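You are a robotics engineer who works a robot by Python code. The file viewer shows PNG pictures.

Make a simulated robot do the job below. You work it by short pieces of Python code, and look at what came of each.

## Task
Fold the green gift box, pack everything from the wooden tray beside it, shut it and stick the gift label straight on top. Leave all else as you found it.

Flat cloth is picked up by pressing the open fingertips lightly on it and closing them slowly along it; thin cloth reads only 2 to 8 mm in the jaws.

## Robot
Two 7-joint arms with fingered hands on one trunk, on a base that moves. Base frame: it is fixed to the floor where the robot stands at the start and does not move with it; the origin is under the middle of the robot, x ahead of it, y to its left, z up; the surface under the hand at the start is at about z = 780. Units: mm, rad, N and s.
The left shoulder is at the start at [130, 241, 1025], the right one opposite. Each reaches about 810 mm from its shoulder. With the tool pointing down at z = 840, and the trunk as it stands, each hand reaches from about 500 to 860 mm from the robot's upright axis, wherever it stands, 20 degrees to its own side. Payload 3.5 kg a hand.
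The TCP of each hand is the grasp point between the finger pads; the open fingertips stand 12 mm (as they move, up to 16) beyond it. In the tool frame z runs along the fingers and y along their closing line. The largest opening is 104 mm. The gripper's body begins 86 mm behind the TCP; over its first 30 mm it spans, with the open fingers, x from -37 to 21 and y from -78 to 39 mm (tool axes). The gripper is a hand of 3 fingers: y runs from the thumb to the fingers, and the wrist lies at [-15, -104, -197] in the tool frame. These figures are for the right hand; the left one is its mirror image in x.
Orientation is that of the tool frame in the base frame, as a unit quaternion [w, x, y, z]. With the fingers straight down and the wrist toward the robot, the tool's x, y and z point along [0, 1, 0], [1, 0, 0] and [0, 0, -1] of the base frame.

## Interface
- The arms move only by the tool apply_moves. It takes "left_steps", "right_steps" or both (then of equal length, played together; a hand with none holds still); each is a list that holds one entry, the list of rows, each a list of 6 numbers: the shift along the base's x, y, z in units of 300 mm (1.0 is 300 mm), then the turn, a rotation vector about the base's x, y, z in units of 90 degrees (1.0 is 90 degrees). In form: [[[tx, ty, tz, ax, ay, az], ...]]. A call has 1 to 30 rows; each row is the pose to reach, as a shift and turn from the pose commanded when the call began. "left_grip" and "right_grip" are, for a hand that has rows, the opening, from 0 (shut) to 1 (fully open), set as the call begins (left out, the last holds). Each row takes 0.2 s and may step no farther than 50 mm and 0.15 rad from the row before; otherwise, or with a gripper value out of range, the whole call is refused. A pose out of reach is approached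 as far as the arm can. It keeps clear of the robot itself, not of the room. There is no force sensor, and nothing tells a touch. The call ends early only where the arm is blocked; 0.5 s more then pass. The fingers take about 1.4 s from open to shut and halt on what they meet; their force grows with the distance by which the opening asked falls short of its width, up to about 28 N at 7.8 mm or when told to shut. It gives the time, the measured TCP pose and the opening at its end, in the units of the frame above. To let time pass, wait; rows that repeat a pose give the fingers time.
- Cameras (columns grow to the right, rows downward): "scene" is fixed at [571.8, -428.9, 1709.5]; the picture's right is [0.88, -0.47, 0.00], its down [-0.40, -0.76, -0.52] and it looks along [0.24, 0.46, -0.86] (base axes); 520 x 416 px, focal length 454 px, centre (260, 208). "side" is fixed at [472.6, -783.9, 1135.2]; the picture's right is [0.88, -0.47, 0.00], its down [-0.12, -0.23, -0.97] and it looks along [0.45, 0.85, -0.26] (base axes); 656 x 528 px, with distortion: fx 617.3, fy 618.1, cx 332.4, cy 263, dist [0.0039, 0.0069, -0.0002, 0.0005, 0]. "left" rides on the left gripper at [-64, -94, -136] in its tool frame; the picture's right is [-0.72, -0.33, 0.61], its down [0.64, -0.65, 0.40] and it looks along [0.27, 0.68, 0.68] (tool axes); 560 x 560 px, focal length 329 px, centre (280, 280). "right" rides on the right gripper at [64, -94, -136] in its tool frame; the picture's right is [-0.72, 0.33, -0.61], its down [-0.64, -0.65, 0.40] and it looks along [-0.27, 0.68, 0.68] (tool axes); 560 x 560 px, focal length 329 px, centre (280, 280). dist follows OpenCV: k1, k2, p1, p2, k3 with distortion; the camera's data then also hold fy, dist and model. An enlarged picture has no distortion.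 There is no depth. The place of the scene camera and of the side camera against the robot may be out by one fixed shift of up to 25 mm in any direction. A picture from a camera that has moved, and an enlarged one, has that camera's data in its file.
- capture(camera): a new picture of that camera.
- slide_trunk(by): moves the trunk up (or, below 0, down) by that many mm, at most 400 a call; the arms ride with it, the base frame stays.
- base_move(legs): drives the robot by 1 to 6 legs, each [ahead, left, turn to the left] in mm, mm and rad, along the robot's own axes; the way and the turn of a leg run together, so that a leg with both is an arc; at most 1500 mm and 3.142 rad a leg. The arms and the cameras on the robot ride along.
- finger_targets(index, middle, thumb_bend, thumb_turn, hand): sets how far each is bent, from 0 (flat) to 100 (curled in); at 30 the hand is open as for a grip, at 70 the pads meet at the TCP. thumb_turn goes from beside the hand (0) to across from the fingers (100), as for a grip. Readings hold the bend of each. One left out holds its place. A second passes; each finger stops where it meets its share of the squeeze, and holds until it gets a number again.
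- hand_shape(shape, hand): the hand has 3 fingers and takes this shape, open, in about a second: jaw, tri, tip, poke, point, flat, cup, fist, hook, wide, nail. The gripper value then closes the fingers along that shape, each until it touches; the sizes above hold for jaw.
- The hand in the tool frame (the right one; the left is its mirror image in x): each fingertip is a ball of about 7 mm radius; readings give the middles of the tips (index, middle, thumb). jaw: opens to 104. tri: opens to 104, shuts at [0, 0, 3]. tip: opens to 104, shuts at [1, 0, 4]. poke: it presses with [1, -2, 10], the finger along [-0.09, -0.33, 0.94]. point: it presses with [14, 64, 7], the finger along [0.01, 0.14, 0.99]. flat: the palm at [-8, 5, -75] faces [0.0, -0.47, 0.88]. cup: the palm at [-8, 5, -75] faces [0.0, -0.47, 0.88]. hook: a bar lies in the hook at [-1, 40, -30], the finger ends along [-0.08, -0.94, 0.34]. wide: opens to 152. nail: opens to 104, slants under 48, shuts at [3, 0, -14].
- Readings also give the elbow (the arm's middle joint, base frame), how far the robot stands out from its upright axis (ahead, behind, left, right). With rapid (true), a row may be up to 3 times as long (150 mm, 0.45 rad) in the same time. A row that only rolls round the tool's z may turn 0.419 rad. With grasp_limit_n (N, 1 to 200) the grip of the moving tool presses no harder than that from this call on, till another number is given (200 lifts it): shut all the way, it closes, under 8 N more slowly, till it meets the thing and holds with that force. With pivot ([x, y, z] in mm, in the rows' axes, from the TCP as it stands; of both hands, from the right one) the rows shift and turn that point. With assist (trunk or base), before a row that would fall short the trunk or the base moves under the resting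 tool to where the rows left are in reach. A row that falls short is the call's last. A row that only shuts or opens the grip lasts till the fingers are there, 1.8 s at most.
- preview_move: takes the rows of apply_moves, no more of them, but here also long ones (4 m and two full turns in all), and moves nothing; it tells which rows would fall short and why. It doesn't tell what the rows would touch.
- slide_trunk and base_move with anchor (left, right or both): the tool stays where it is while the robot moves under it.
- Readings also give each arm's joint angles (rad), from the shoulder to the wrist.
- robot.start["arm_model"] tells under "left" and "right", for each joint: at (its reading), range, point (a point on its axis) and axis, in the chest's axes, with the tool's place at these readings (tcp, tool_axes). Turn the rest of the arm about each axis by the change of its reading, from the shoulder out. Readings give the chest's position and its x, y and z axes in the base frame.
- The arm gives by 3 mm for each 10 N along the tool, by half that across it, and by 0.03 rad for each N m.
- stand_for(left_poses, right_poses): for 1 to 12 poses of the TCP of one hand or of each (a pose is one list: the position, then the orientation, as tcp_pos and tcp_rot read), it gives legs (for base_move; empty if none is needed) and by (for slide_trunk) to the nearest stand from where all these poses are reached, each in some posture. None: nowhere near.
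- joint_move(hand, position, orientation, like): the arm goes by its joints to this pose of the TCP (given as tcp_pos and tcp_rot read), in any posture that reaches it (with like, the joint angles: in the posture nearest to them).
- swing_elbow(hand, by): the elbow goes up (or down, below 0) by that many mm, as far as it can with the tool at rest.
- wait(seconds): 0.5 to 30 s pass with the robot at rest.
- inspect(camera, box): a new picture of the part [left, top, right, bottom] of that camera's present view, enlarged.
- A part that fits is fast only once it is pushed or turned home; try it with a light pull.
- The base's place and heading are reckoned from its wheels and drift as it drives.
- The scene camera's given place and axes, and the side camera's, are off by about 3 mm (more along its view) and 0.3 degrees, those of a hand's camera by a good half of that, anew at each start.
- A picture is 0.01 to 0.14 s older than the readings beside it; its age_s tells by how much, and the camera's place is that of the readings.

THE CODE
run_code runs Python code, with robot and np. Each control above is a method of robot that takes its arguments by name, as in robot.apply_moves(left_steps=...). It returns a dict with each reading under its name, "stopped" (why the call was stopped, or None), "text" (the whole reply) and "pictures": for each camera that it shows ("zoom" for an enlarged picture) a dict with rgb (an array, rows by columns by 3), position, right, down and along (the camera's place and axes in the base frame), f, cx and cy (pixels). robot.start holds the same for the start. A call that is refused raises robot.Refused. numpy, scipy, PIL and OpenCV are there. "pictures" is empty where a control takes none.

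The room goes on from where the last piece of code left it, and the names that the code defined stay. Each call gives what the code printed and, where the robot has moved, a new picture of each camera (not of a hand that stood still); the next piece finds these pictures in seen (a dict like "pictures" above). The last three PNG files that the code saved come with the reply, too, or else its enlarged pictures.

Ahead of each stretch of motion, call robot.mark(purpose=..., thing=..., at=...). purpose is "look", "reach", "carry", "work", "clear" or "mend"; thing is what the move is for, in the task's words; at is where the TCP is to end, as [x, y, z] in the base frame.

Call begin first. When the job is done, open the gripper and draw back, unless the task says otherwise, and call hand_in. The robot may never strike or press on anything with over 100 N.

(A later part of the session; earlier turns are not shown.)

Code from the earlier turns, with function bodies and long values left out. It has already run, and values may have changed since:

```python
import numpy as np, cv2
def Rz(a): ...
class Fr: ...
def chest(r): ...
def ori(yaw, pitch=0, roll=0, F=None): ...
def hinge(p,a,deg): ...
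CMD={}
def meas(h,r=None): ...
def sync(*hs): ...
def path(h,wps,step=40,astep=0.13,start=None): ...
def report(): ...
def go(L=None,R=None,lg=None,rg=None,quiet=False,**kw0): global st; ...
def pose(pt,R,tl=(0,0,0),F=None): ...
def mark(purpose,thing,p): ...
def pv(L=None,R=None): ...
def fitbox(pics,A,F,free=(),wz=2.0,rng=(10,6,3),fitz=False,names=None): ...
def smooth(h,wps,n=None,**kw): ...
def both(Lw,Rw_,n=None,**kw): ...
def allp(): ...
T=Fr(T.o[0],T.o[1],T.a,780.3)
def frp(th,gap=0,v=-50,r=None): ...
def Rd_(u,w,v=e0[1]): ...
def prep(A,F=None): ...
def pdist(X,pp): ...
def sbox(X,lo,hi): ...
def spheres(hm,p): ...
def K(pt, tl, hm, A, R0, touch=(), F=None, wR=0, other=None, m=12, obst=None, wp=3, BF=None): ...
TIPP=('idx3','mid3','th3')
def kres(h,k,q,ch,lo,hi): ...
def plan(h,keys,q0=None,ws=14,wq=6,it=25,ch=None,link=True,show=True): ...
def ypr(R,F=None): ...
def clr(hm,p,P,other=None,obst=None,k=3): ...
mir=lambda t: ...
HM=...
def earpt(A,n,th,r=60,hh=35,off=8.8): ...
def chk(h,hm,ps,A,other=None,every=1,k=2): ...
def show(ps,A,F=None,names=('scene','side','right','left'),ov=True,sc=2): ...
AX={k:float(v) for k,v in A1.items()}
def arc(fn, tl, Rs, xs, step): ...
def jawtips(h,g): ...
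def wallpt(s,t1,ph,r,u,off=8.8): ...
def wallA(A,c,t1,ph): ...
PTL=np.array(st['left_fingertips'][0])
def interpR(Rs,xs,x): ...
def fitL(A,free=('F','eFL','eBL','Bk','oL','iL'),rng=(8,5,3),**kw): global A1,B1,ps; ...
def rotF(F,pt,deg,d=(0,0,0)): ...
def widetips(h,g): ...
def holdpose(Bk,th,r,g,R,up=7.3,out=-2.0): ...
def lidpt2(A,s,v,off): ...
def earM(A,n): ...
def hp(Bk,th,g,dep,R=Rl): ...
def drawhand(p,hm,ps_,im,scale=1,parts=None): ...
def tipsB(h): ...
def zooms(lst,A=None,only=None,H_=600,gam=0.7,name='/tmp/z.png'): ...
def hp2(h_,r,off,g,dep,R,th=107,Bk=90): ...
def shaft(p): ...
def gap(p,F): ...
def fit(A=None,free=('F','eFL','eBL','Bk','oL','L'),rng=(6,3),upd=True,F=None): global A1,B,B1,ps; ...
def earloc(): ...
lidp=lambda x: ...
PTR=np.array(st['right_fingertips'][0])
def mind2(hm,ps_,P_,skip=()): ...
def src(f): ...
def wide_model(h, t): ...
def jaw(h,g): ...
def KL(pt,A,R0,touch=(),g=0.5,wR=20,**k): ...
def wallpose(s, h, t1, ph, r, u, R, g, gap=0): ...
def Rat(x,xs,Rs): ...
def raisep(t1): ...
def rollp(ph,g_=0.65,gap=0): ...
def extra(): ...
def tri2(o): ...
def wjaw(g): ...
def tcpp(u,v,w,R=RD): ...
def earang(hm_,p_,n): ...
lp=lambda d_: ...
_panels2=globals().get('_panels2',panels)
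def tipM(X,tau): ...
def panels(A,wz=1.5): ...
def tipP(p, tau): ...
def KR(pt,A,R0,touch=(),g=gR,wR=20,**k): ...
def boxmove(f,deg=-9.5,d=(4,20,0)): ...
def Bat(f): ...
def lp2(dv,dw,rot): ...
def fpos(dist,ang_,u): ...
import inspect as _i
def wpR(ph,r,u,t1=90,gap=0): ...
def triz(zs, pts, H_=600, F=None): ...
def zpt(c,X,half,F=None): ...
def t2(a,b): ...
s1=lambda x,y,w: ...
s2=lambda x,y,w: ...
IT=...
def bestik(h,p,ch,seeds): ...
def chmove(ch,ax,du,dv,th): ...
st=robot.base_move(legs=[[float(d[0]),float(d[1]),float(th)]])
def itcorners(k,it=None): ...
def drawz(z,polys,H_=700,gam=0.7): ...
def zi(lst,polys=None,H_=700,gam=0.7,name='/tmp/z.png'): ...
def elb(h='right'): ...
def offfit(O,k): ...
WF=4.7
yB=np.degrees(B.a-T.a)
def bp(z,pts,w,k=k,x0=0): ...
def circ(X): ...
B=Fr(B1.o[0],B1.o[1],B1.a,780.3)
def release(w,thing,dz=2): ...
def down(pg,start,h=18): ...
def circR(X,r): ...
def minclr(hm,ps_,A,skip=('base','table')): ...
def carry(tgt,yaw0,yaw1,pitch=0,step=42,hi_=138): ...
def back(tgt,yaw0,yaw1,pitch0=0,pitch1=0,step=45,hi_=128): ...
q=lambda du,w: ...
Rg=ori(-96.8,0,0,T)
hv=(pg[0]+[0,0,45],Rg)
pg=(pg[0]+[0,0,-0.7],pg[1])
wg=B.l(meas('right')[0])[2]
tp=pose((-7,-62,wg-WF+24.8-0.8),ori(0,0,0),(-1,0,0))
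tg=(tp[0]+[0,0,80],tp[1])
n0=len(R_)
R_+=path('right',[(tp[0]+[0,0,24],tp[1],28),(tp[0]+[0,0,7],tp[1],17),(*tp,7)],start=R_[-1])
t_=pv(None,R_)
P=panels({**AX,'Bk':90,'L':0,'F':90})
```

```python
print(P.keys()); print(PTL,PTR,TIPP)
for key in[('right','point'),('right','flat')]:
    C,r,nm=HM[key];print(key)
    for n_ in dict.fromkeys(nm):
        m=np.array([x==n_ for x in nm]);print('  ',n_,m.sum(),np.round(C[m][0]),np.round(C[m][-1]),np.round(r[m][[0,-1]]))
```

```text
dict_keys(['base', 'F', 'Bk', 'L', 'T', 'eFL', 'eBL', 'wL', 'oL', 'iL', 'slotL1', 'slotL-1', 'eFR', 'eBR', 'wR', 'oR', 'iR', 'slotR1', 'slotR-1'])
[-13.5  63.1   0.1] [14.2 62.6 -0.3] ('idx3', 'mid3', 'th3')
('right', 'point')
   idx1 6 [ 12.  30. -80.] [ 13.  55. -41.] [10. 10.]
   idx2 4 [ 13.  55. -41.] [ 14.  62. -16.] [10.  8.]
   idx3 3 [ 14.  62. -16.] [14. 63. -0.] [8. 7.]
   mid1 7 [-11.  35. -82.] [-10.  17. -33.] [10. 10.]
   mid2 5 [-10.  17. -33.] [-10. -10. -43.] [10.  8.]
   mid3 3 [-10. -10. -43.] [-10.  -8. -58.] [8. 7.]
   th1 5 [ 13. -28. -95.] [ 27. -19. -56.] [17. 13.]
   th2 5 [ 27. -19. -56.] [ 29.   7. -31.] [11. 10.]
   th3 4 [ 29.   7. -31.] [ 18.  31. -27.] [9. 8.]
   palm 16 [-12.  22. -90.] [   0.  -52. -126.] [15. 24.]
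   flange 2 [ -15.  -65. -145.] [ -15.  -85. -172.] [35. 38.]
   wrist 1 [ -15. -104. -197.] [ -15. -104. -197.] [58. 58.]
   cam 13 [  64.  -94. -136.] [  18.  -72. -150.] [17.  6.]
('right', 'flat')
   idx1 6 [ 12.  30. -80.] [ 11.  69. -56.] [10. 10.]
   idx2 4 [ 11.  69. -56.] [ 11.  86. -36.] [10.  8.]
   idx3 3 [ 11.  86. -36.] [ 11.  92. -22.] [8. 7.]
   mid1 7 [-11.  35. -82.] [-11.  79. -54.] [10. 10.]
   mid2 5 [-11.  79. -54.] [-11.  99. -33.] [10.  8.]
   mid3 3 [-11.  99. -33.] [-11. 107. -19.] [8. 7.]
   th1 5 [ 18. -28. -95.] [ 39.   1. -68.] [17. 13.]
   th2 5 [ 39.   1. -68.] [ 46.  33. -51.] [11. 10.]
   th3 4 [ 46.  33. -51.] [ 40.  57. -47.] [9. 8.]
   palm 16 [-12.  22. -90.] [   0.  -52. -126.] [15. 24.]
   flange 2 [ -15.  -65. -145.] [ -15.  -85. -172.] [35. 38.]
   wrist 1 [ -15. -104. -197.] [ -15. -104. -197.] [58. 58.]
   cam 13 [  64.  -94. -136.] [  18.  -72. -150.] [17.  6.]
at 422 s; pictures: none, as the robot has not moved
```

```python
def ML_(A): return hinge([81.5,0,1.5],[0,-1,0],A['Bk'])@hinge([161.5,0,1.5],[0,-1,0],A['L'])
def wingpt(A,sd,s,d,off=8.7):
    M=ML_(A)@hinge([0,sd*117,1.5],[sd,0,0],A['wL' if sd>0 else 'wR']);return (M@np.array([161.5+s,sd*(117+d),1.5-off,1]))[:3]
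def flappt(A,r,v,off=8.7):
    M=ML_(A)@hinge([320,0,1.5],[0,-1,0],A.get('T',0));return (M@np.array([320+r,v,1.5-off,1]))[:3]
def lidA(al,tw,T_=0): return {**AX,'Bk':90.5,'L':89.5-al,'wL':tw,'wR':tw,'T':T_}
HPR,HPL=HM[('right','point')],HM[('left','point')]
WK=[(97,0,88,22),(97,0,61,14),(88,15,60,8.7),(81,35,57,8.7),(80,62,54,8.7),(82,96,51,8.7),(60,96,51,8.7),(37,96,51,8.7)]
def wkeys(sd,R0s):
    ks=[]
    for (al,tw,d,off),R0 in zip(WK,R0s):
        A=lidA(al,tw);ks.append(K(wingpt(A,sd,110,d,off),PTL if sd>0 else PTR,HPL if sd>0 else HPR,A,R0,touch=('wL','wR'),wR=8))
    return ks
print(ypr(CMD['left'][1]),ypr(CMD['right'][1]))
pwR=plan('right',wkeys(-1,[ori(15,0,-45)]*8),link=False)
print();pwL=plan('left',wkeys(1,[ori(-15,0,45)]*8),link=False)
for p in(ori(15,0,-45),ori(15,0,45)):print(np.round(B.R.T@p,2)[:,2])
```

```text
[-66, 0, 0] [0, 0, 0]
0 [ 116. -205.  188.] ypr [30, 8, -30] e1 [ 2.   0.8 -2.   2.1  0.7 -1.4  1.2] wR/idx2:0 L/idx1:65 T/idx1:71
1 [ 108. -178.  189.] ypr [34, 12, -46] e1 [ 2.1  0.5 -2.2  2.1  0.6 -1.6  1.4] wR/idx2:-8 L/idx1:36 T/idx1:47
2 [  70. -177.  191.] ypr [34, 10, -56] e1 [ 2.1  0.3 -2.3  2.2  0.8 -1.8  1.5] wR/idx2:-8 L/idx2:40 T/idx1:50
3 [  38. -169.  186.] ypr [30, 5, -61] e1 [ 2.2  0.  -2.3  2.1  1.  -1.8  1.5] wR/idx2:-7 L/idx2:41 T/idx1:51
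4 [  19. -150.  182.] ypr [25, 1, -62] e0 [ 2.2 -0.1 -2.3  1.9  1.3 -1.8  1.5] wR/idx3:-7 L/idx2:42 T/idx2:56
5 [  14. -120.  183.] ypr [20, -4, -62] e1 [ 2.2 -0.2 -2.2  1.7  1.4 -1.8  1.3] wR/idx3:-7 L/idx3:43 T/idx2:58
6 [ -19. -120.  151.] ypr [21, -7, -61] e1 [ 2.1 -0.2 -2.2  1.8  1.4 -1.8  1.4] wR/idx3:-7 T/mid1:41 L/idx2:41
7 [ -38. -120.  106.] ypr [25, -8, -59] e1 [ 2.  -0.2 -2.2  1.8  1.3 -1.8  1.5] wR/idx3:-7 T/palm:10 iR/idx3:16

0 [116. 205. 188.] ypr [-25, 12, 29] e1 [ 1.3  0.6 -1.   1.4  0.8 -0.9 -0.1] wL/idx2:-0 L/idx1:66 T/idx1:72
1 [108. 178. 189.] ypr [-30, 15, 43] e0 [ 1.2  0.7 -1.1  1.6  0.4 -0.8  0.1] wL/idx2:-7 L/idx1:37 T/idx1:48
2 [ 70. 177. 191.] ypr [-30, 12, 53] e1 [ 1.2  0.8 -1.2  1.9  0.2 -1.   0.2] wL/idx2:-8 L/idx1:41 T/idx1:50
3 [ 38. 169. 186.] ypr [-26, 8, 59] e1 [ 1.3  0.8 -1.3  2.   0.  -1.3  0.3] wL/idx2:-7 L/idx2:41 T/idx1:51
4 [ 19. 150. 182.] ypr [-21, 3, 62] e0 [ 1.3  0.6 -1.4  2.1  0.  -1.5  0.3] wL/idx3:-7 L/idx2:43 T/idx2:56
5 [ 14. 120. 183.] ypr [-16, -1, 63] e1 [ 1.4  0.5 -1.5  2.   0.1 -1.8  0.3] wL/idx2:-7 L/idx3:43 T/idx2:59
6 [-19. 120. 151.] ypr [-16, -3, 62] e1 [ 1.4  0.5 -1.5  2.1  0.1 -1.8  0.4] wL/idx3:-7 L/idx2:42 T/mid1:44
7 [-38. 120. 106.] ypr [-15, -4, 61] e0 [ 1.3  0.5 -1.6  2.1 -0.  -1.8  0.4] wL/idx3:-7 T/palm:12 iL/idx3:16
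[ 0.18 -0.68 -0.71]
[-0.18  0.68 -0.71]
at 422 s; pictures: none, as the robot has not moved
```

```python
pwR=plan('right',wkeys(-1,[ori(15,0,45)]*8),link=False);QwR=plan.Q
print();pwL=plan('left',wkeys(1,[ori(-15,0,-45)]*8),link=False);QwL=plan.Q
for p in pwR+pwL:print(np.round(B.R.T@p[1],2)[:,2],np.round(T.l(p[0]+p[1]@np.array([0,-104,-197.]))))
```

```text
0 [ 116. -205.  188.] ypr [10, 2, 44] e0 [ 1.3  1.3 -1.4  2.   1.1 -0.5  1.4] wR/idx3:19 L/idx3:81 T/idx3:98
1 [ 108. -178.  189.] ypr [12, 2, 44] e0 [ 1.3  1.2 -1.3  2.   1.  -0.5  1.4] wR/idx2:4 L/idx3:53 T/idx3:73
2 [  70. -177.  191.] ypr [13, 1, 44] e0 [ 1.3  1.3 -1.3  2.2  0.9 -0.6  1.5] wR/idx3:-0 L/idx3:51 T/idx3:72
3 [  38. -169.  186.] ypr [14, 0, 45] e0 [ 1.3  1.3 -1.3  2.3  0.9 -0.6  1.6] wR/idx3:-0 L/idx3:48 T/idx3:69
4 [  19. -150.  182.] ypr [16, 0, 45] e0 [ 1.2  1.2 -1.3  2.3  0.8 -0.7  1.7] wR/idx3:-0 L/idx3:45 T/idx2:63
5 [  14. -120.  183.] ypr [16, 0, 45] e0 [ 1.2  1.1 -1.3  2.3  0.7 -0.7  1.7] wR/idx3:-0 L/idx2:39 T/idx2:52
6 [ -19. -120.  151.] ypr [17, -2, 45] e0 [ 1.1  1.1 -1.3  2.3  0.6 -0.7  1.8] wR/idx3:-0 L/idx2:35 T/idx1:46
7 [ -38. -120.  106.] ypr [18, -3, 44] e0 [ 1.   1.1 -1.3  2.3  0.5 -0.7  1.8] wR/idx3:-0 iR/idx3:16 oR/idx3:17

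0 [116. 205. 188.] ypr [-1, 4, -42] e0 [ 1.4  0.4 -0.6  0.5  1.6 -1.2 -0.3] wL/idx3:19 L/idx3:81 T/idx3:98
1 [108. 178. 189.] ypr [-5, 2, -44] e0 [ 1.4  0.3 -0.6  0.5  1.6 -1.3 -0.3] wL/idx2:1 L/idx3:53 T/idx3:73
2 [ 70. 177. 191.] ypr [-12, 1, -45] e0 [ 1.4  0.4 -0.5  0.6  1.6 -1.5 -0.4] wL/idx3:-0 L/idx3:51 T/idx3:72
3 [ 38. 169. 186.] ypr [-17, 0, -47] e0 [ 1.3  0.4 -0.5  0.6  1.6 -1.6 -0.4] wL/idx3:-0 L/idx3:48 T/idx3:69
4 [ 19. 150. 182.] ypr [-22, 0, -49] e0 [ 1.3  0.4 -0.4  0.7  1.6 -1.7 -0.4] wL/idx3:-0 L/idx3:45 T/idx2:64
5 [ 14. 120. 183.] ypr [-25, 0, -50] e0 [ 1.2  0.3 -0.4  0.7  1.5 -1.7 -0.3] wL/idx3:-0 L/idx2:39 T/idx2:52
6 [-19. 120. 151.] ypr [-28, 0, -51] e0 [ 1.1  0.4 -0.3  0.8  1.5 -1.7 -0.4] wL/idx3:-0 L/idx2:35 T/idx1:49
7 [-38. 120. 106.] ypr [-28, -1, -51] e0 [ 1.   0.4 -0.3  0.8  1.5 -1.7 -0.4] wL/idx3:-0 iL/idx3:16 oL/idx3:17
[-0.1   0.69 -0.72] [ -96. -337.  314.]
[-0.12  0.69 -0.71] [-100. -314.  315.]
[-0.15  0.68 -0.71] [-132. -318.  319.]
[-0.17  0.68 -0.71] [-157. -314.  316.]
[-0.19  0.68 -0.71] [-173. -299.  313.]
[-0.2   0.68 -0.7 ] [-178. -272.  313.]
[-0.23  0.66 -0.71] [-203. -274.  286.]
[-0.26  0.65 -0.72] [-217. -274.  248.]
[ 0.03 -0.66 -0.75] [-172.  390.  315.]
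[-0.03 -0.69 -0.72] [-165.  379.  315.]
[-0.13 -0.7  -0.7 ] [-181.  398.  317.]
[-0.21 -0.7  -0.68] [-192.  404.  309.]
[-0.28 -0.7  -0.66] [-193.  396.  302.]
[-0.32 -0.69 -0.64] [-184.  374.  300.]
[-0.37 -0.69 -0.63] [-205.  379.  265.]
[-0.38 -0.68 -0.62] [-221.  379.  221.]
at 422 s; pictures: none, as the robot has not moved
```

```python
release(90,'NOUGAT box',0);print(st['right_opening'])
p0=CMD['right'];R_=path('right',[(p0[0]+[0,0,22],p0[1],11)]);R_+=smooth('right',[(p0[0]+[0,0,65],p0[1]),(p0[0]+B.R@np.array([-22,-30,112]),p0[1])],step=28,start=R_[-1])
print(pv(None,R_),minclr(wjaw(0.6)[0],R_,AX));mark('clear','packed gift box',R_[-1]);go(None,R_)
ps=allp();zs=zi([zpt('scene',(-10,0,20),45),('right',(0,150,420,560))],polys=[],gam=0.6)
x_,y_,h_=st['robot x, y, heading'];print(T.l(np.array([x_,y_,780.3])),np.degrees(h_-T.a))
```

```text
89.3
ok (15.0, 'F', 0)
["right joints allow a turn about the tool's z of: [1.571, -4.189]"]
l tcp [-130.9  254.9  142.6] meas-cmd [ 1.1 -0.1  0.6] rot [0. 0. 0.] open 69.0 q [1.22, 0.89, -0.86, 1.38, 1.79, -1.51, -1.13]
   tips [[-120.0, 214.7, 138.2], [-104.0, 221.8, 138.9], [-146.4, 292.0, 139.6]] [44.0, 44.0, 43.0, 99.0]
r tcp [-29.9 -91.1 149.3] meas-cmd [-0.9 -0.1  1.4] rot [-0.1 -0.1  0. ] open 90.6 q [1.59, 0.38, -1.52, 1.93, 0.82, -1.8, 1.81]
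   tips [[22.8, -84.7, 145.2], [22.2, -102.2, 145.3], [-82.7, -90.9, 146.2]] [36.0, 35.0, 35.0, 98.0]
[-608.87841598 -190.8734146     0.        ] 23.7116082756037
at 425 s; pictures: scene, right, side, z.png
```

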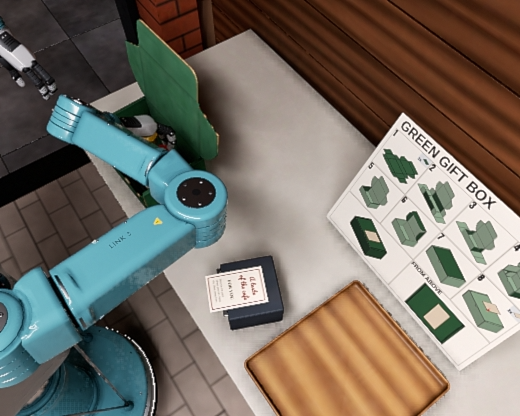

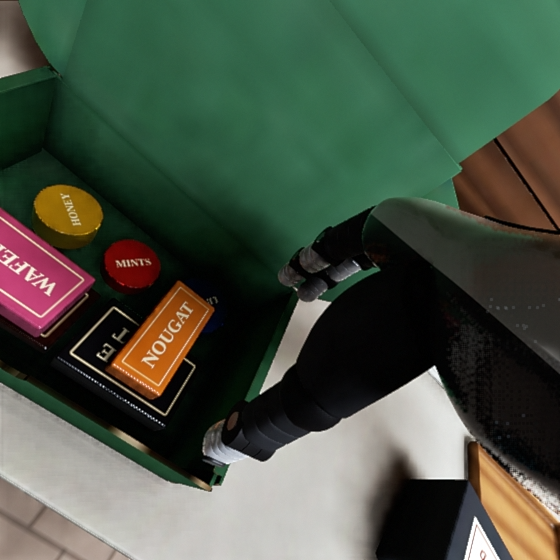

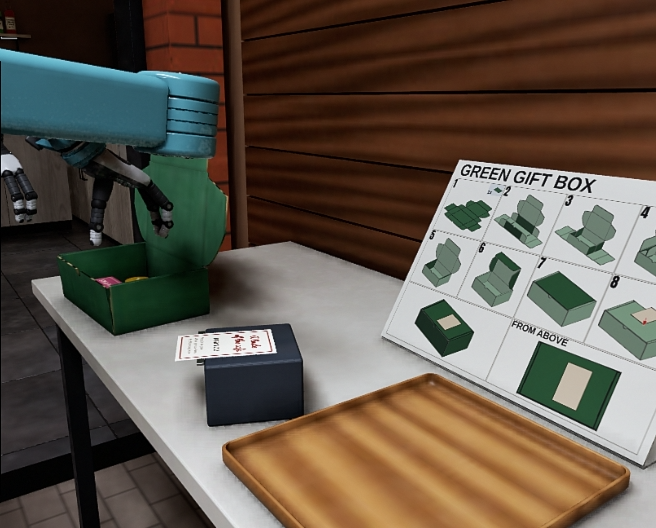

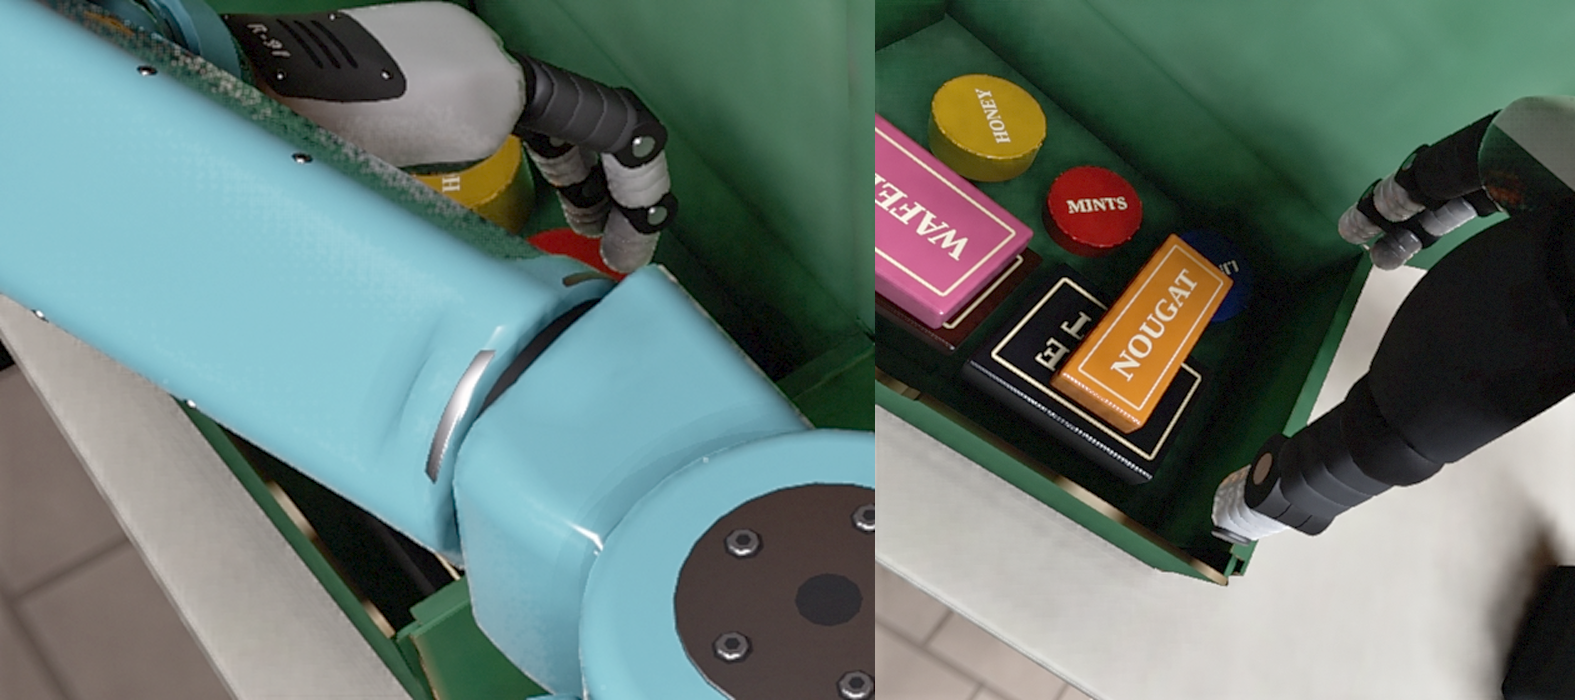

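```python
chN=chest(st);axN=np.array([x_,y_,0.])
def cand(u,v,hd):
    a=T.l(np.array([x_,y_,780.3]));return chmove(chN,axN,u-a[0],v-a[1],hd-np.degrees(h_-T.a))
sR=[np.array([1.04,.18,-.54,.96,1.21,-1.5,-1.28]),np.array([0.4,0.5,0,1.8,0.5,-1,0.5]),np.array([0.2,0.3,0,1.2,0,0.3,0])]
labpick=pose((-156,-368.5,75),ori(-24.6,68,0,T),F=T);labplace=pose((-44,0,100),ori(0,58,0))
for u,v,hd in[(-660,30,3.4),(-680,30,0),(-660,0,0)]:
    ch=cand(u,v,hd);print(u,v,hd)
    for nm,h,p in[('wR0','right',pwR[0]),('wR7','right',pwR[7]),('wL0','left',pose(wingpt(lidA(97,0),1,110,88,22),ori(-12,2,-44),PTL)),('wL7','left',pwL[7]),('pick','right',labpick),('place','right',labplace),
        ('stopR','right',pose((92,-20,62),ori(55,20,0),PTR)),('flapL','left',pose((-82,0,105),ori(-20,45,0),PTL)),('pressL','left',pose((40,0,90),ori(-50,20,0),PTL))]:
        q,e,m=bestik(h,p,ch,sR);print('  ',nm,f"e{e:.0f} m{m:.2f}",np.round(q,1))
```

```text
-660 30 3.4
   wR0 e0 m0.93 [ 1.   0.8 -0.6  1.3  1.7 -1.1  0.2]
   wR7 e0 m0.63 [ 0.5  0.9 -0.5  1.9  1.5 -1.   0.4]
   wL0 e0 m0.92 [ 1.   0.7 -0.6  1.4  1.5 -1.1  0.3]
   wL7 e0 m0.81 [ 0.7  0.8 -0.7  1.7  1.8 -0.9  0.1]
   pick e0 m0.38 [-0.1 -0.   0.4  1.9  0.6  0.3 -0.5]
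   place e0 m0.50 [ 0.2  0.1 -0.9  1.8  1.8  0.9 -1.8]
   stopR e0 m0.80 [ 0.9  0.4 -0.7  1.2  1.3 -0.8 -0.8]
   flapL e0 m0.41 [-0.1  0.  -0.6  2.1 -0.6 -0.4  0.4]
   pressL e0 m0.87 [ 0.9  0.5 -0.9  1.6  0.9 -0.8 -0. ]
-680 30 0
   wR0 e0 m0.88 [ 1.2  0.6 -0.6  1.1  1.6 -1.1  0.1]
   wR7 e0 m0.77 [ 0.7  0.8 -0.6  1.7  1.5 -1.1  0.3]
   wL0 e0 m0.94 [ 1.   0.8 -0.6  1.3  1.6 -1.1  0.2]
   wL7 e0 m0.84 [ 0.7  0.9 -0.7  1.7  1.9 -0.9  0.1]
   pick e0 m0.38 [-0.  -0.   0.3  1.8  0.5  0.3 -0.5]
   place e0 m0.47 [ 0.3  0.1 -0.9  1.7  1.8  0.9 -1.8]
   stopR e0 m0.66 [ 1.   0.3 -0.7  1.   1.4 -0.8 -0.9]
   flapL e0 m0.41 [-0.1  0.  -0.5  2.1 -0.6 -0.4  0.4]
   pressL e0 m0.89 [ 0.9  0.6 -0.9  1.6  0.9 -0.7 -0. ]
-660 0 0
   wR0 e0 m0.90 [ 1.1  0.6 -0.6  1.3  1.5 -1.1  0.2]
   wR7 e0 m0.66 [ 0.6  0.7 -0.5  1.9  1.3 -1.1  0.5]
   wL0 e0 m0.96 [ 1.   0.9 -0.6  1.4  1.7 -1.   0.2]
   wL7 e0 m0.73 [ 0.4  0.7 -0.1  1.7  1.6 -1.3  0.1]
   pick e0 m0.36 [-0.1 -0.   0.2  1.9  0.7  0.3 -0.7]
   place e0 m0.43 [ 0.4  0.  -1.   1.7  1.8  1.  -1.8]
   stopR e0 m0.65 [ 1.   0.3 -0.8  1.1  1.3 -0.8 -0.8]
   flapL e0 m0.32 [-0.2  0.1 -0.5  2.2 -0.5 -0.4  0.4]
   pressL e0 m0.79 [ 0.9  0.7 -0.9  1.7  1.  -0.7 -0. ]
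at 425 s; pictures: none, as the robot has not moved
```

```python
a=T.l(np.array([x_,y_,780.3]));th=T.a+np.radians(1)-h_
d=(Rz(-th/2)@Rz(T.a-h_)@np.array([-678-a[0],30-a[1],0.]))/np.sinc(th/2/np.pi);print(d,th)
robot.mark(purpose='reach',thing='lid of the gift box',at=[float(x) for x in T.w((-169,-29,149))])
st=robot.base_move(legs=[[float(d[0]),float(d[1]),float(th)]]);print(st['stopped'],st['robot x, y, heading']);sync();report()
ps=allp();B1,A1=fitbox(ps[:2],AX,B,free=('F','L'),rng=(10,6,3));B2,A2=fitbox(ps[2:],AX,B,free=('F','L'),rng=(6,3));show(ps,A1,B1)
```

```text
[-20.3908887  232.06456428   0.        ] -0.3963923428324764
None [75.7, 230.0, 0.141]
l tcp [-41.3 289.4 142.6] meas-cmd [0. 0. 0.] rot [0. 0. 0.] open 69.0 q [1.22, 0.89, -0.86, 1.38, 1.79, -1.51, -1.13]
   tips [[-46.7, 248.2, 138.2], [-29.2, 248.6, 138.9], [-41.4, 329.7, 139.6]] [44.0, 44.0, 43.0, 99.0]
r tcp [-80.3 -68.1 148.4] meas-cmd [0. 0. 0.] rot [0. 0. 0.] open 90.6 q [1.59, 0.38, -1.52, 1.93, 0.82, -1.8, 1.81]
   tips [[-29.2, -82.5, 144.1], [-36.4, -98.4, 144.3], [-129.0, -47.7, 145.5]] [36.0, 35.0, 35.0, 98.0]
n [178, 264] med 0.93 in T [-91.1  42.6   0. ] 4.29 {'F': np.float64(85.3), 'L': np.float64(-6.4)}
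n [424, 432] med 0.76 in T [-93.2  44.    0. ] 4.08 {'F': np.float64(82.6), 'L': np.float64(-6.5)}
at 427 s; pictures: scene, right, left, side, fixed.png, hands.png
```

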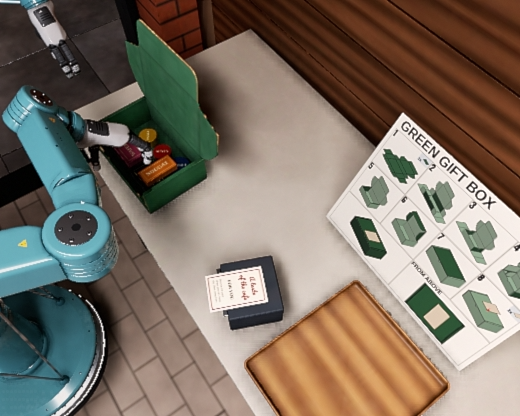

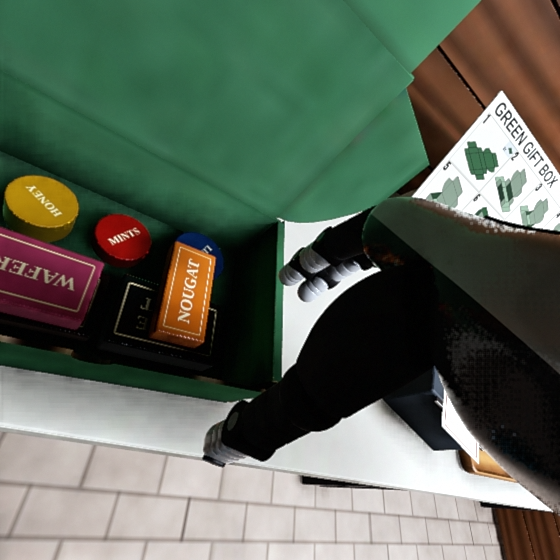

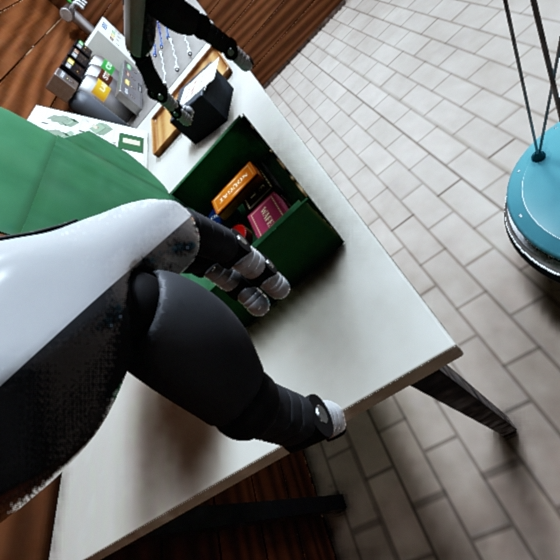

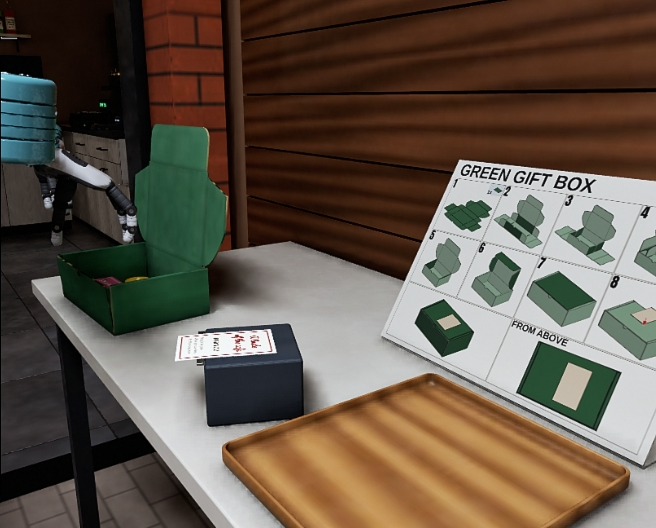

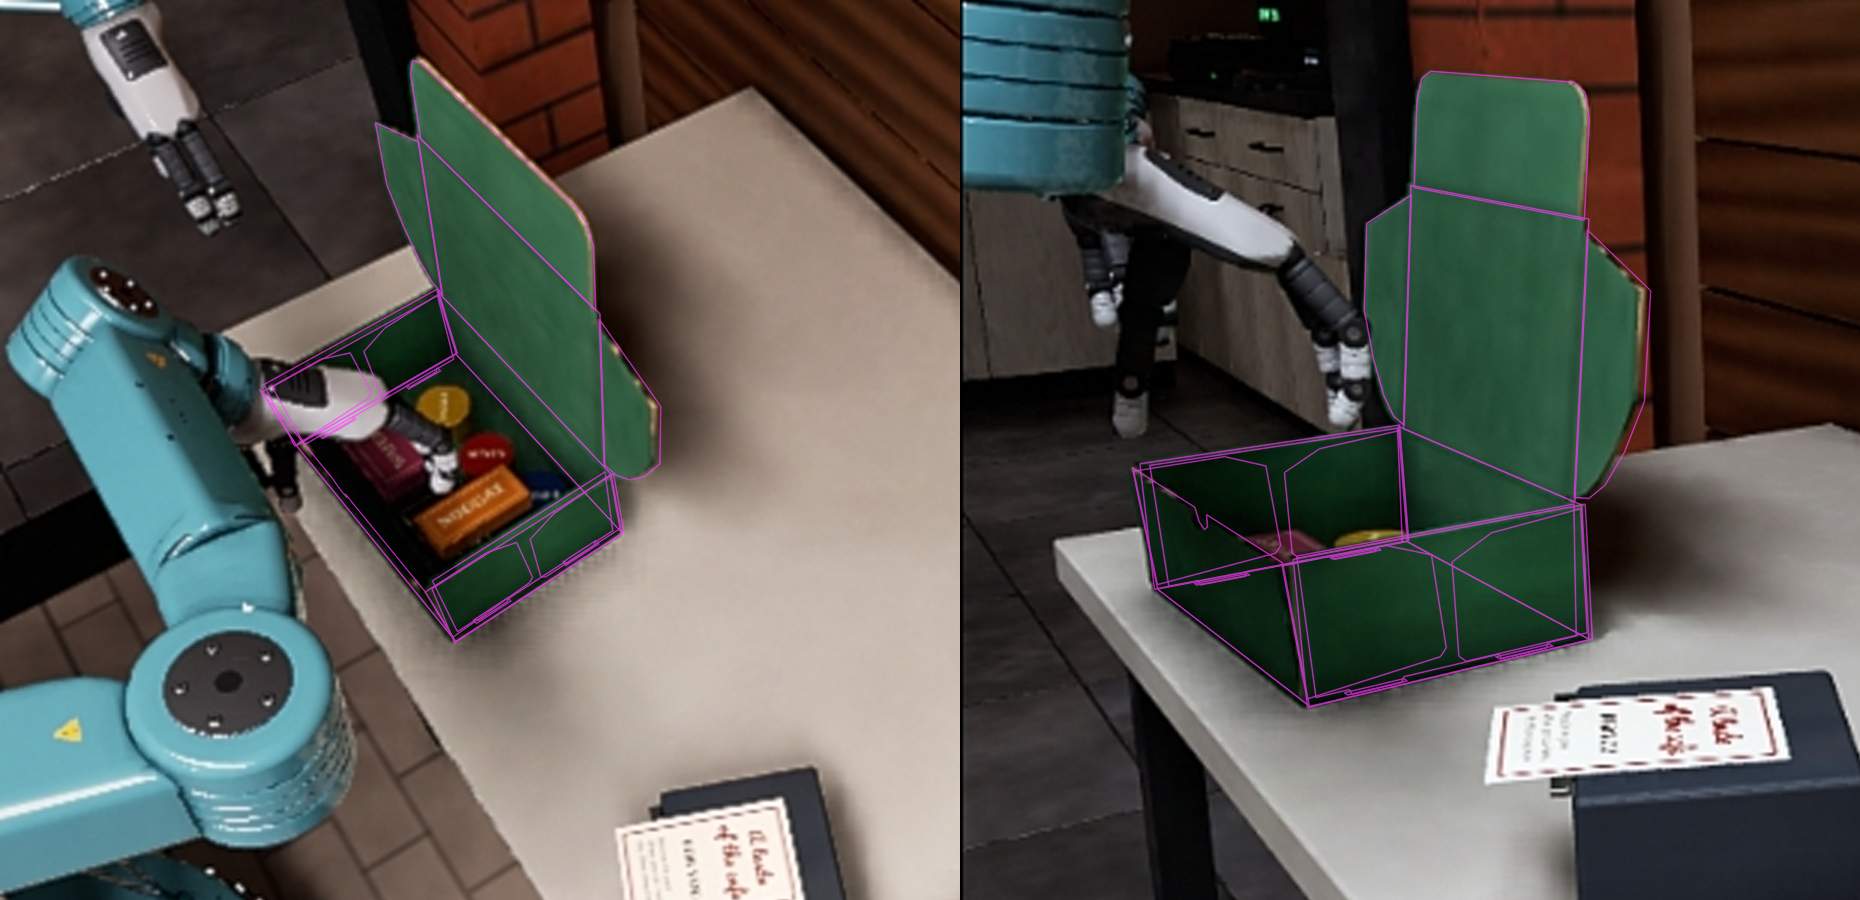

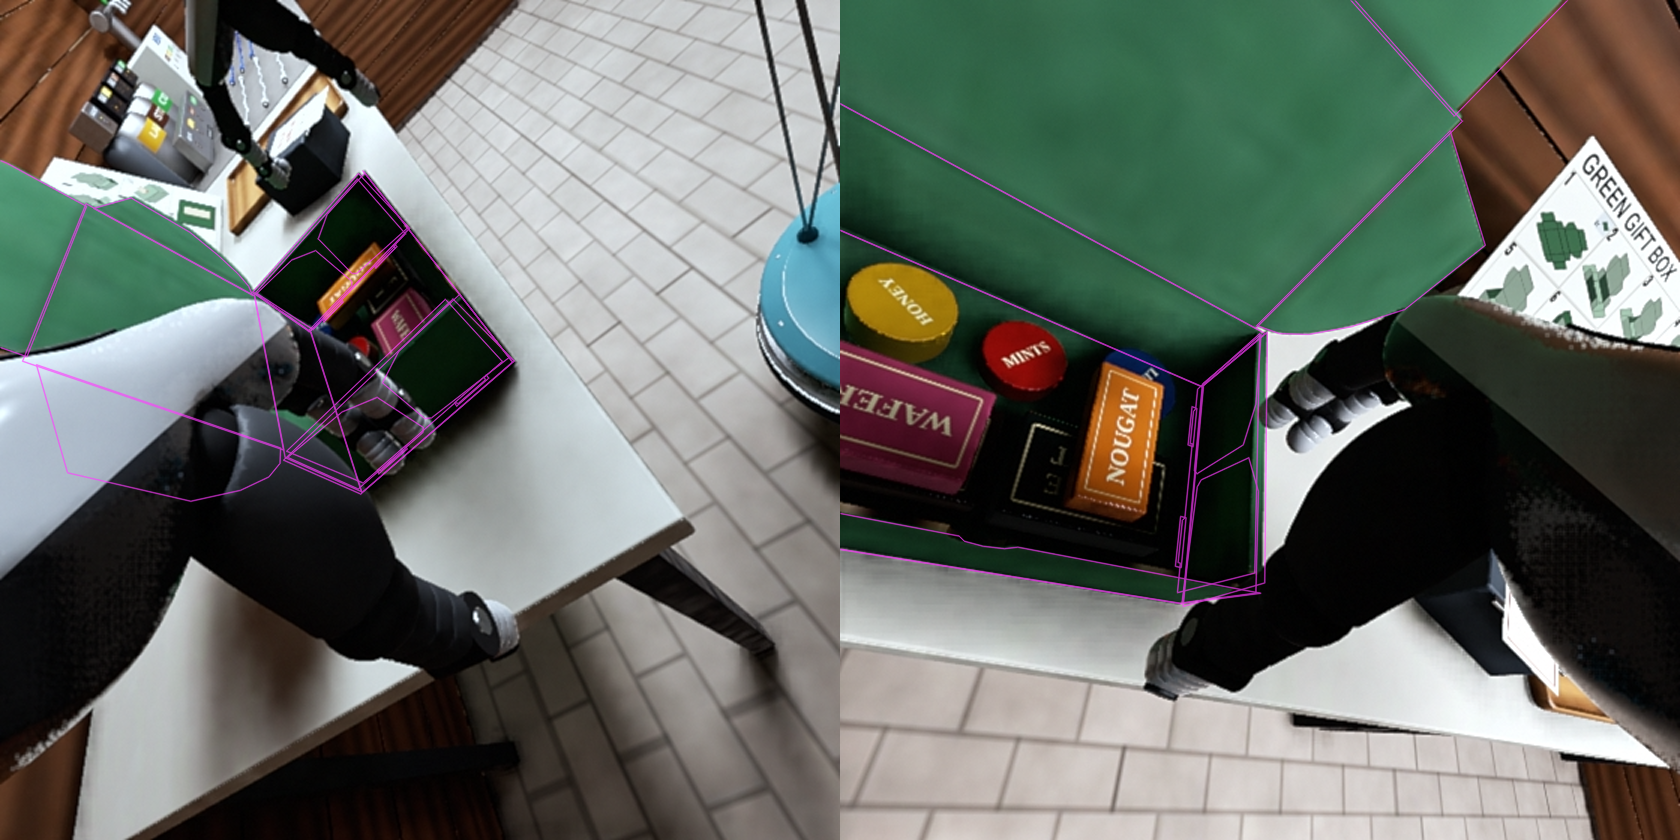

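```python
B=Fr(*T.w((-91.4,43,0))[:2],T.a+np.radians(4.1),780.3);AX.update(F=85,Bk=90.5,L=-7)
pwR=plan('right',wkeys(-1,[ori(12,0,48)]*8),link=False);QwR=plan.Q
print();pwL=plan('left',wkeys(1,[ori(-12,0,-48)]*8),link=False);QwL=plan.Q
A0_=lidA(96.5,0)
RR=pwR[0][1];RL=pwL[0][1]
Rw=[pose((-5,-170,175),ori(-5,0,22),PTR),pose((60,-232,188),RR,PTR),pose((108,-222,188),RR,PTR),pwR[0],pwR[1]]
Lw=[pose((20,245,170),ori(-50,0,-22),PTL),pose((85,232,186),ori(-18,0,-44),PTL),pose((112,218,188),RL,PTL),pwL[0],pwL[1]]
L_,R_=both(Lw,Rw,step=30);print(len(L_),pv(L_,R_),minclr(HPL,L_[:-1],A0_),minclr(HPR,R_[:-1],A0_))
chk('right',HPR,R_,A0_,every=2);chk('left',HPL,L_,A0_,every=2)
```

```text
0 [ 116. -205.  188.] ypr [8, 1, 47] e0 [ 1.3  0.8 -1.   1.1  1.9 -0.9  0.1] wR/idx3:19 L/idx3:81 T/idx3:98
1 [ 108. -178.  189.] ypr [9, 1, 47] e0 [ 1.3  0.8 -1.   1.2  1.9 -0.9  0.2] wR/idx2:4 L/idx3:53 T/idx3:73
2 [  70. -177.  191.] ypr [11, 0, 48] e0 [ 1.2  0.9 -1.   1.4  1.9 -0.9  0.2] wR/idx3:-0 L/idx3:51 T/idx3:72
3 [  38. -169.  186.] ypr [12, 0, 48] e0 [ 1.2  0.9 -1.   1.5  1.9 -0.8  0.3] wR/idx3:-0 L/idx3:48 T/idx3:69
4 [  19. -150.  182.] ypr [13, 0, 48] e0 [ 1.2  1.  -1.   1.6  1.9 -0.8  0.3] wR/idx3:-0 L/idx3:45 T/idx2:64
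5 [  14. -120.  183.] ypr [14, 0, 49] e0 [ 1.2  0.9 -1.   1.7  1.8 -0.7  0.4] wR/idx3:-0 L/idx2:40 T/idx2:54
6 [ -19. -120.  151.] ypr [14, 0, 49] e0 [ 1.1  1.  -1.1  1.8  1.8 -0.7  0.4] wR/idx3:-0 L/idx2:37 T/idx1:49
7 [ -38. -120.  106.] ypr [14, -1, 48] e0 [ 1.   1.  -1.1  1.8  1.8 -0.6  0.4] wR/idx3:-0 iR/idx3:16 oR/idx3:17

0 [116. 205. 188.] ypr [-9, 1, -47] e0 [ 1.1  0.8 -0.8  1.4  1.7 -0.9  0.3] wL/idx3:19 L/idx3:81 T/idx3:98
1 [108. 178. 189.] ypr [-9, 1, -47] e0 [ 1.1  0.8 -0.8  1.4  1.7 -0.9  0.4] wL/idx2:3 L/idx3:53 T/idx3:73
2 [ 70. 177. 191.] ypr [-11, 0, -48] e0 [ 1.   0.9 -0.8  1.6  1.7 -0.9  0.5] wL/idx3:-0 L/idx3:51 T/idx3:72
3 [ 38. 169. 186.] ypr [-12, 0, -48] e0 [ 1.   1.  -0.8  1.7  1.6 -0.8  0.5] wL/idx3:-0 L/idx3:48 T/idx3:69
4 [ 19. 150. 182.] ypr [-13, 0, -48] e0 [ 0.9  1.  -0.8  1.8  1.6 -0.8  0.6] wL/idx3:-0 L/idx3:45 T/idx2:64
5 [ 14. 120. 183.] ypr [-14, 0, -49] e0 [ 1.   1.  -0.8  1.8  1.5 -0.8  0.7] wL/idx3:-0 L/idx2:41 T/idx2:55
6 [-19. 120. 151.] ypr [-14, 0, -49] e0 [ 0.8  1.  -0.8  1.9  1.5 -0.7  0.7] wL/idx3:-0 L/idx2:38 T/idx1:50
7 [-38. 120. 106.] ypr [-15, -1, -48] e0 [ 0.8  1.  -0.9  1.9  1.4 -0.6  0.7] wL/idx3:-0 iL/idx3:16 oL/idx3:17
15 ok (10.1, 'wL', 13) (9.1, 'wR', 13)
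  r 0 [-81. -79. 151.] iR/idx3:68 oR/idx3:71
  r 2 [ -76. -122.  159.] oR/idx3:70 iR/idx3:71
  r 4 [ -70. -164.  167.] oR/idx3:86 wR/idx3:88
  r 6 [ -49. -198.  171.] wR/idx3:69 L/idx3:95
  r 8 [ -22. -227.  174.] wR/idx3:49 L/idx3:99
  r 10 [  12. -246.  176.] wR/idx3:36 L/idx3:103
  r 12 [  49. -228.  177.] wR/idx3:19 L/idx3:85
  r 14 [  48. -197.  177.] wR/idx2:5 L/idx3:53
  l 0 [-37. 292. 145.] oL/idx3:110 eFL/idx3:114
  l 2 [-28. 295. 152.] wL/idx2:110 oL/idx3:119
  l 4 [-18. 299. 159.] wL/idx2:92 oL/idx3:129
  l 6 [ -7. 298. 166.] wL/idx3:76 L/idx3:132
  l 8 [  7. 282. 171.] wL/idx3:54 L/idx3:116
  l 10 [ 22. 267. 175.] wL/idx3:39 L/idx3:107
  l 12 [ 48. 238. 177.] wL/idx3:25 L/idx3:92
  l 14 [ 48. 197. 178.] wL/idx2:4 L/idx3:53
at 427 s; pictures: scene, side
```

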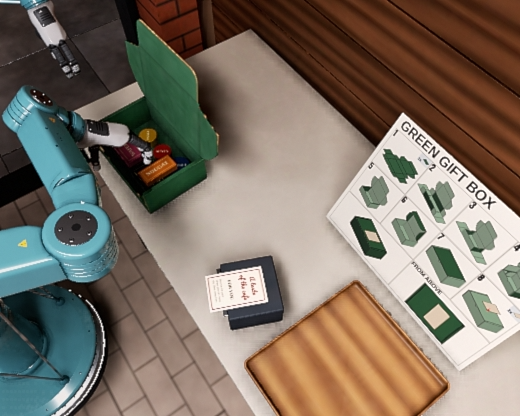

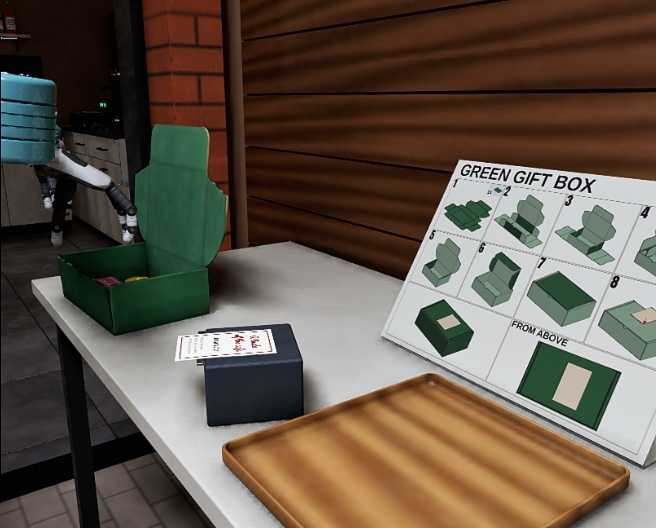

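```python
mark('reach','wings of the lid',R_[-1])
st=robot.hand_shape(shape='point',hand='right');st=robot.hand_shape(shape='point',hand='left')
go(L_,R_,grasp_limit_n=200);print(elb('left'),elb('right'))
ps=allp();B1,A1=fitbox(ps[:2],A0_,B,free=('L','wL','wR'),rng=(6,3));show(ps,A1,B1)
```

```text
["left joints allow a turn about the tool's z of: [1.047, -1.92]", "right joints allow a turn about the tool's z of: [1.745, -0.698]"]
l tcp [ 45.2 197.8 176.4] meas-cmd [-2.3  0.3 -2. ] rot [ 0.  -0.2  0.2] open 0.2 q [1.13, 0.86, -0.87, 1.43, 1.7, -0.84, 0.41]
   tips [[104.7, 178.5, 187.2], [46.1, 247.1, 207.5], [76.7, 200.6, 208.3]] [29.0, 100.0, 99.0, 87.0]
r tcp [  47.8 -197.7  177. ] meas-cmd [-0.1 -0.6 -0.4] rot [ 0.2 -0.1 -0.1] open 95.9 q [1.38, 0.78, -1.2, 1.17, 2.05, -0.82, 0.11]
   tips [[109.0, -179.3, 187.6], [47.8, -246.8, 208.7], [79.3, -200.2, 208.9]] [29.0, 100.0, 99.0, 87.0]
[-418.  490.  270.] [-371. -399.  306.]
n [154, 185] med 1.77 in T [-91.8  44.2  -0. ] 3.57 {'L': np.float64(-6.6), 'wL': np.float64(2.9), 'wR': np.float64(0.2)}
at 435 s; pictures: scene, right, left, side, fixed.png, hands.png
```

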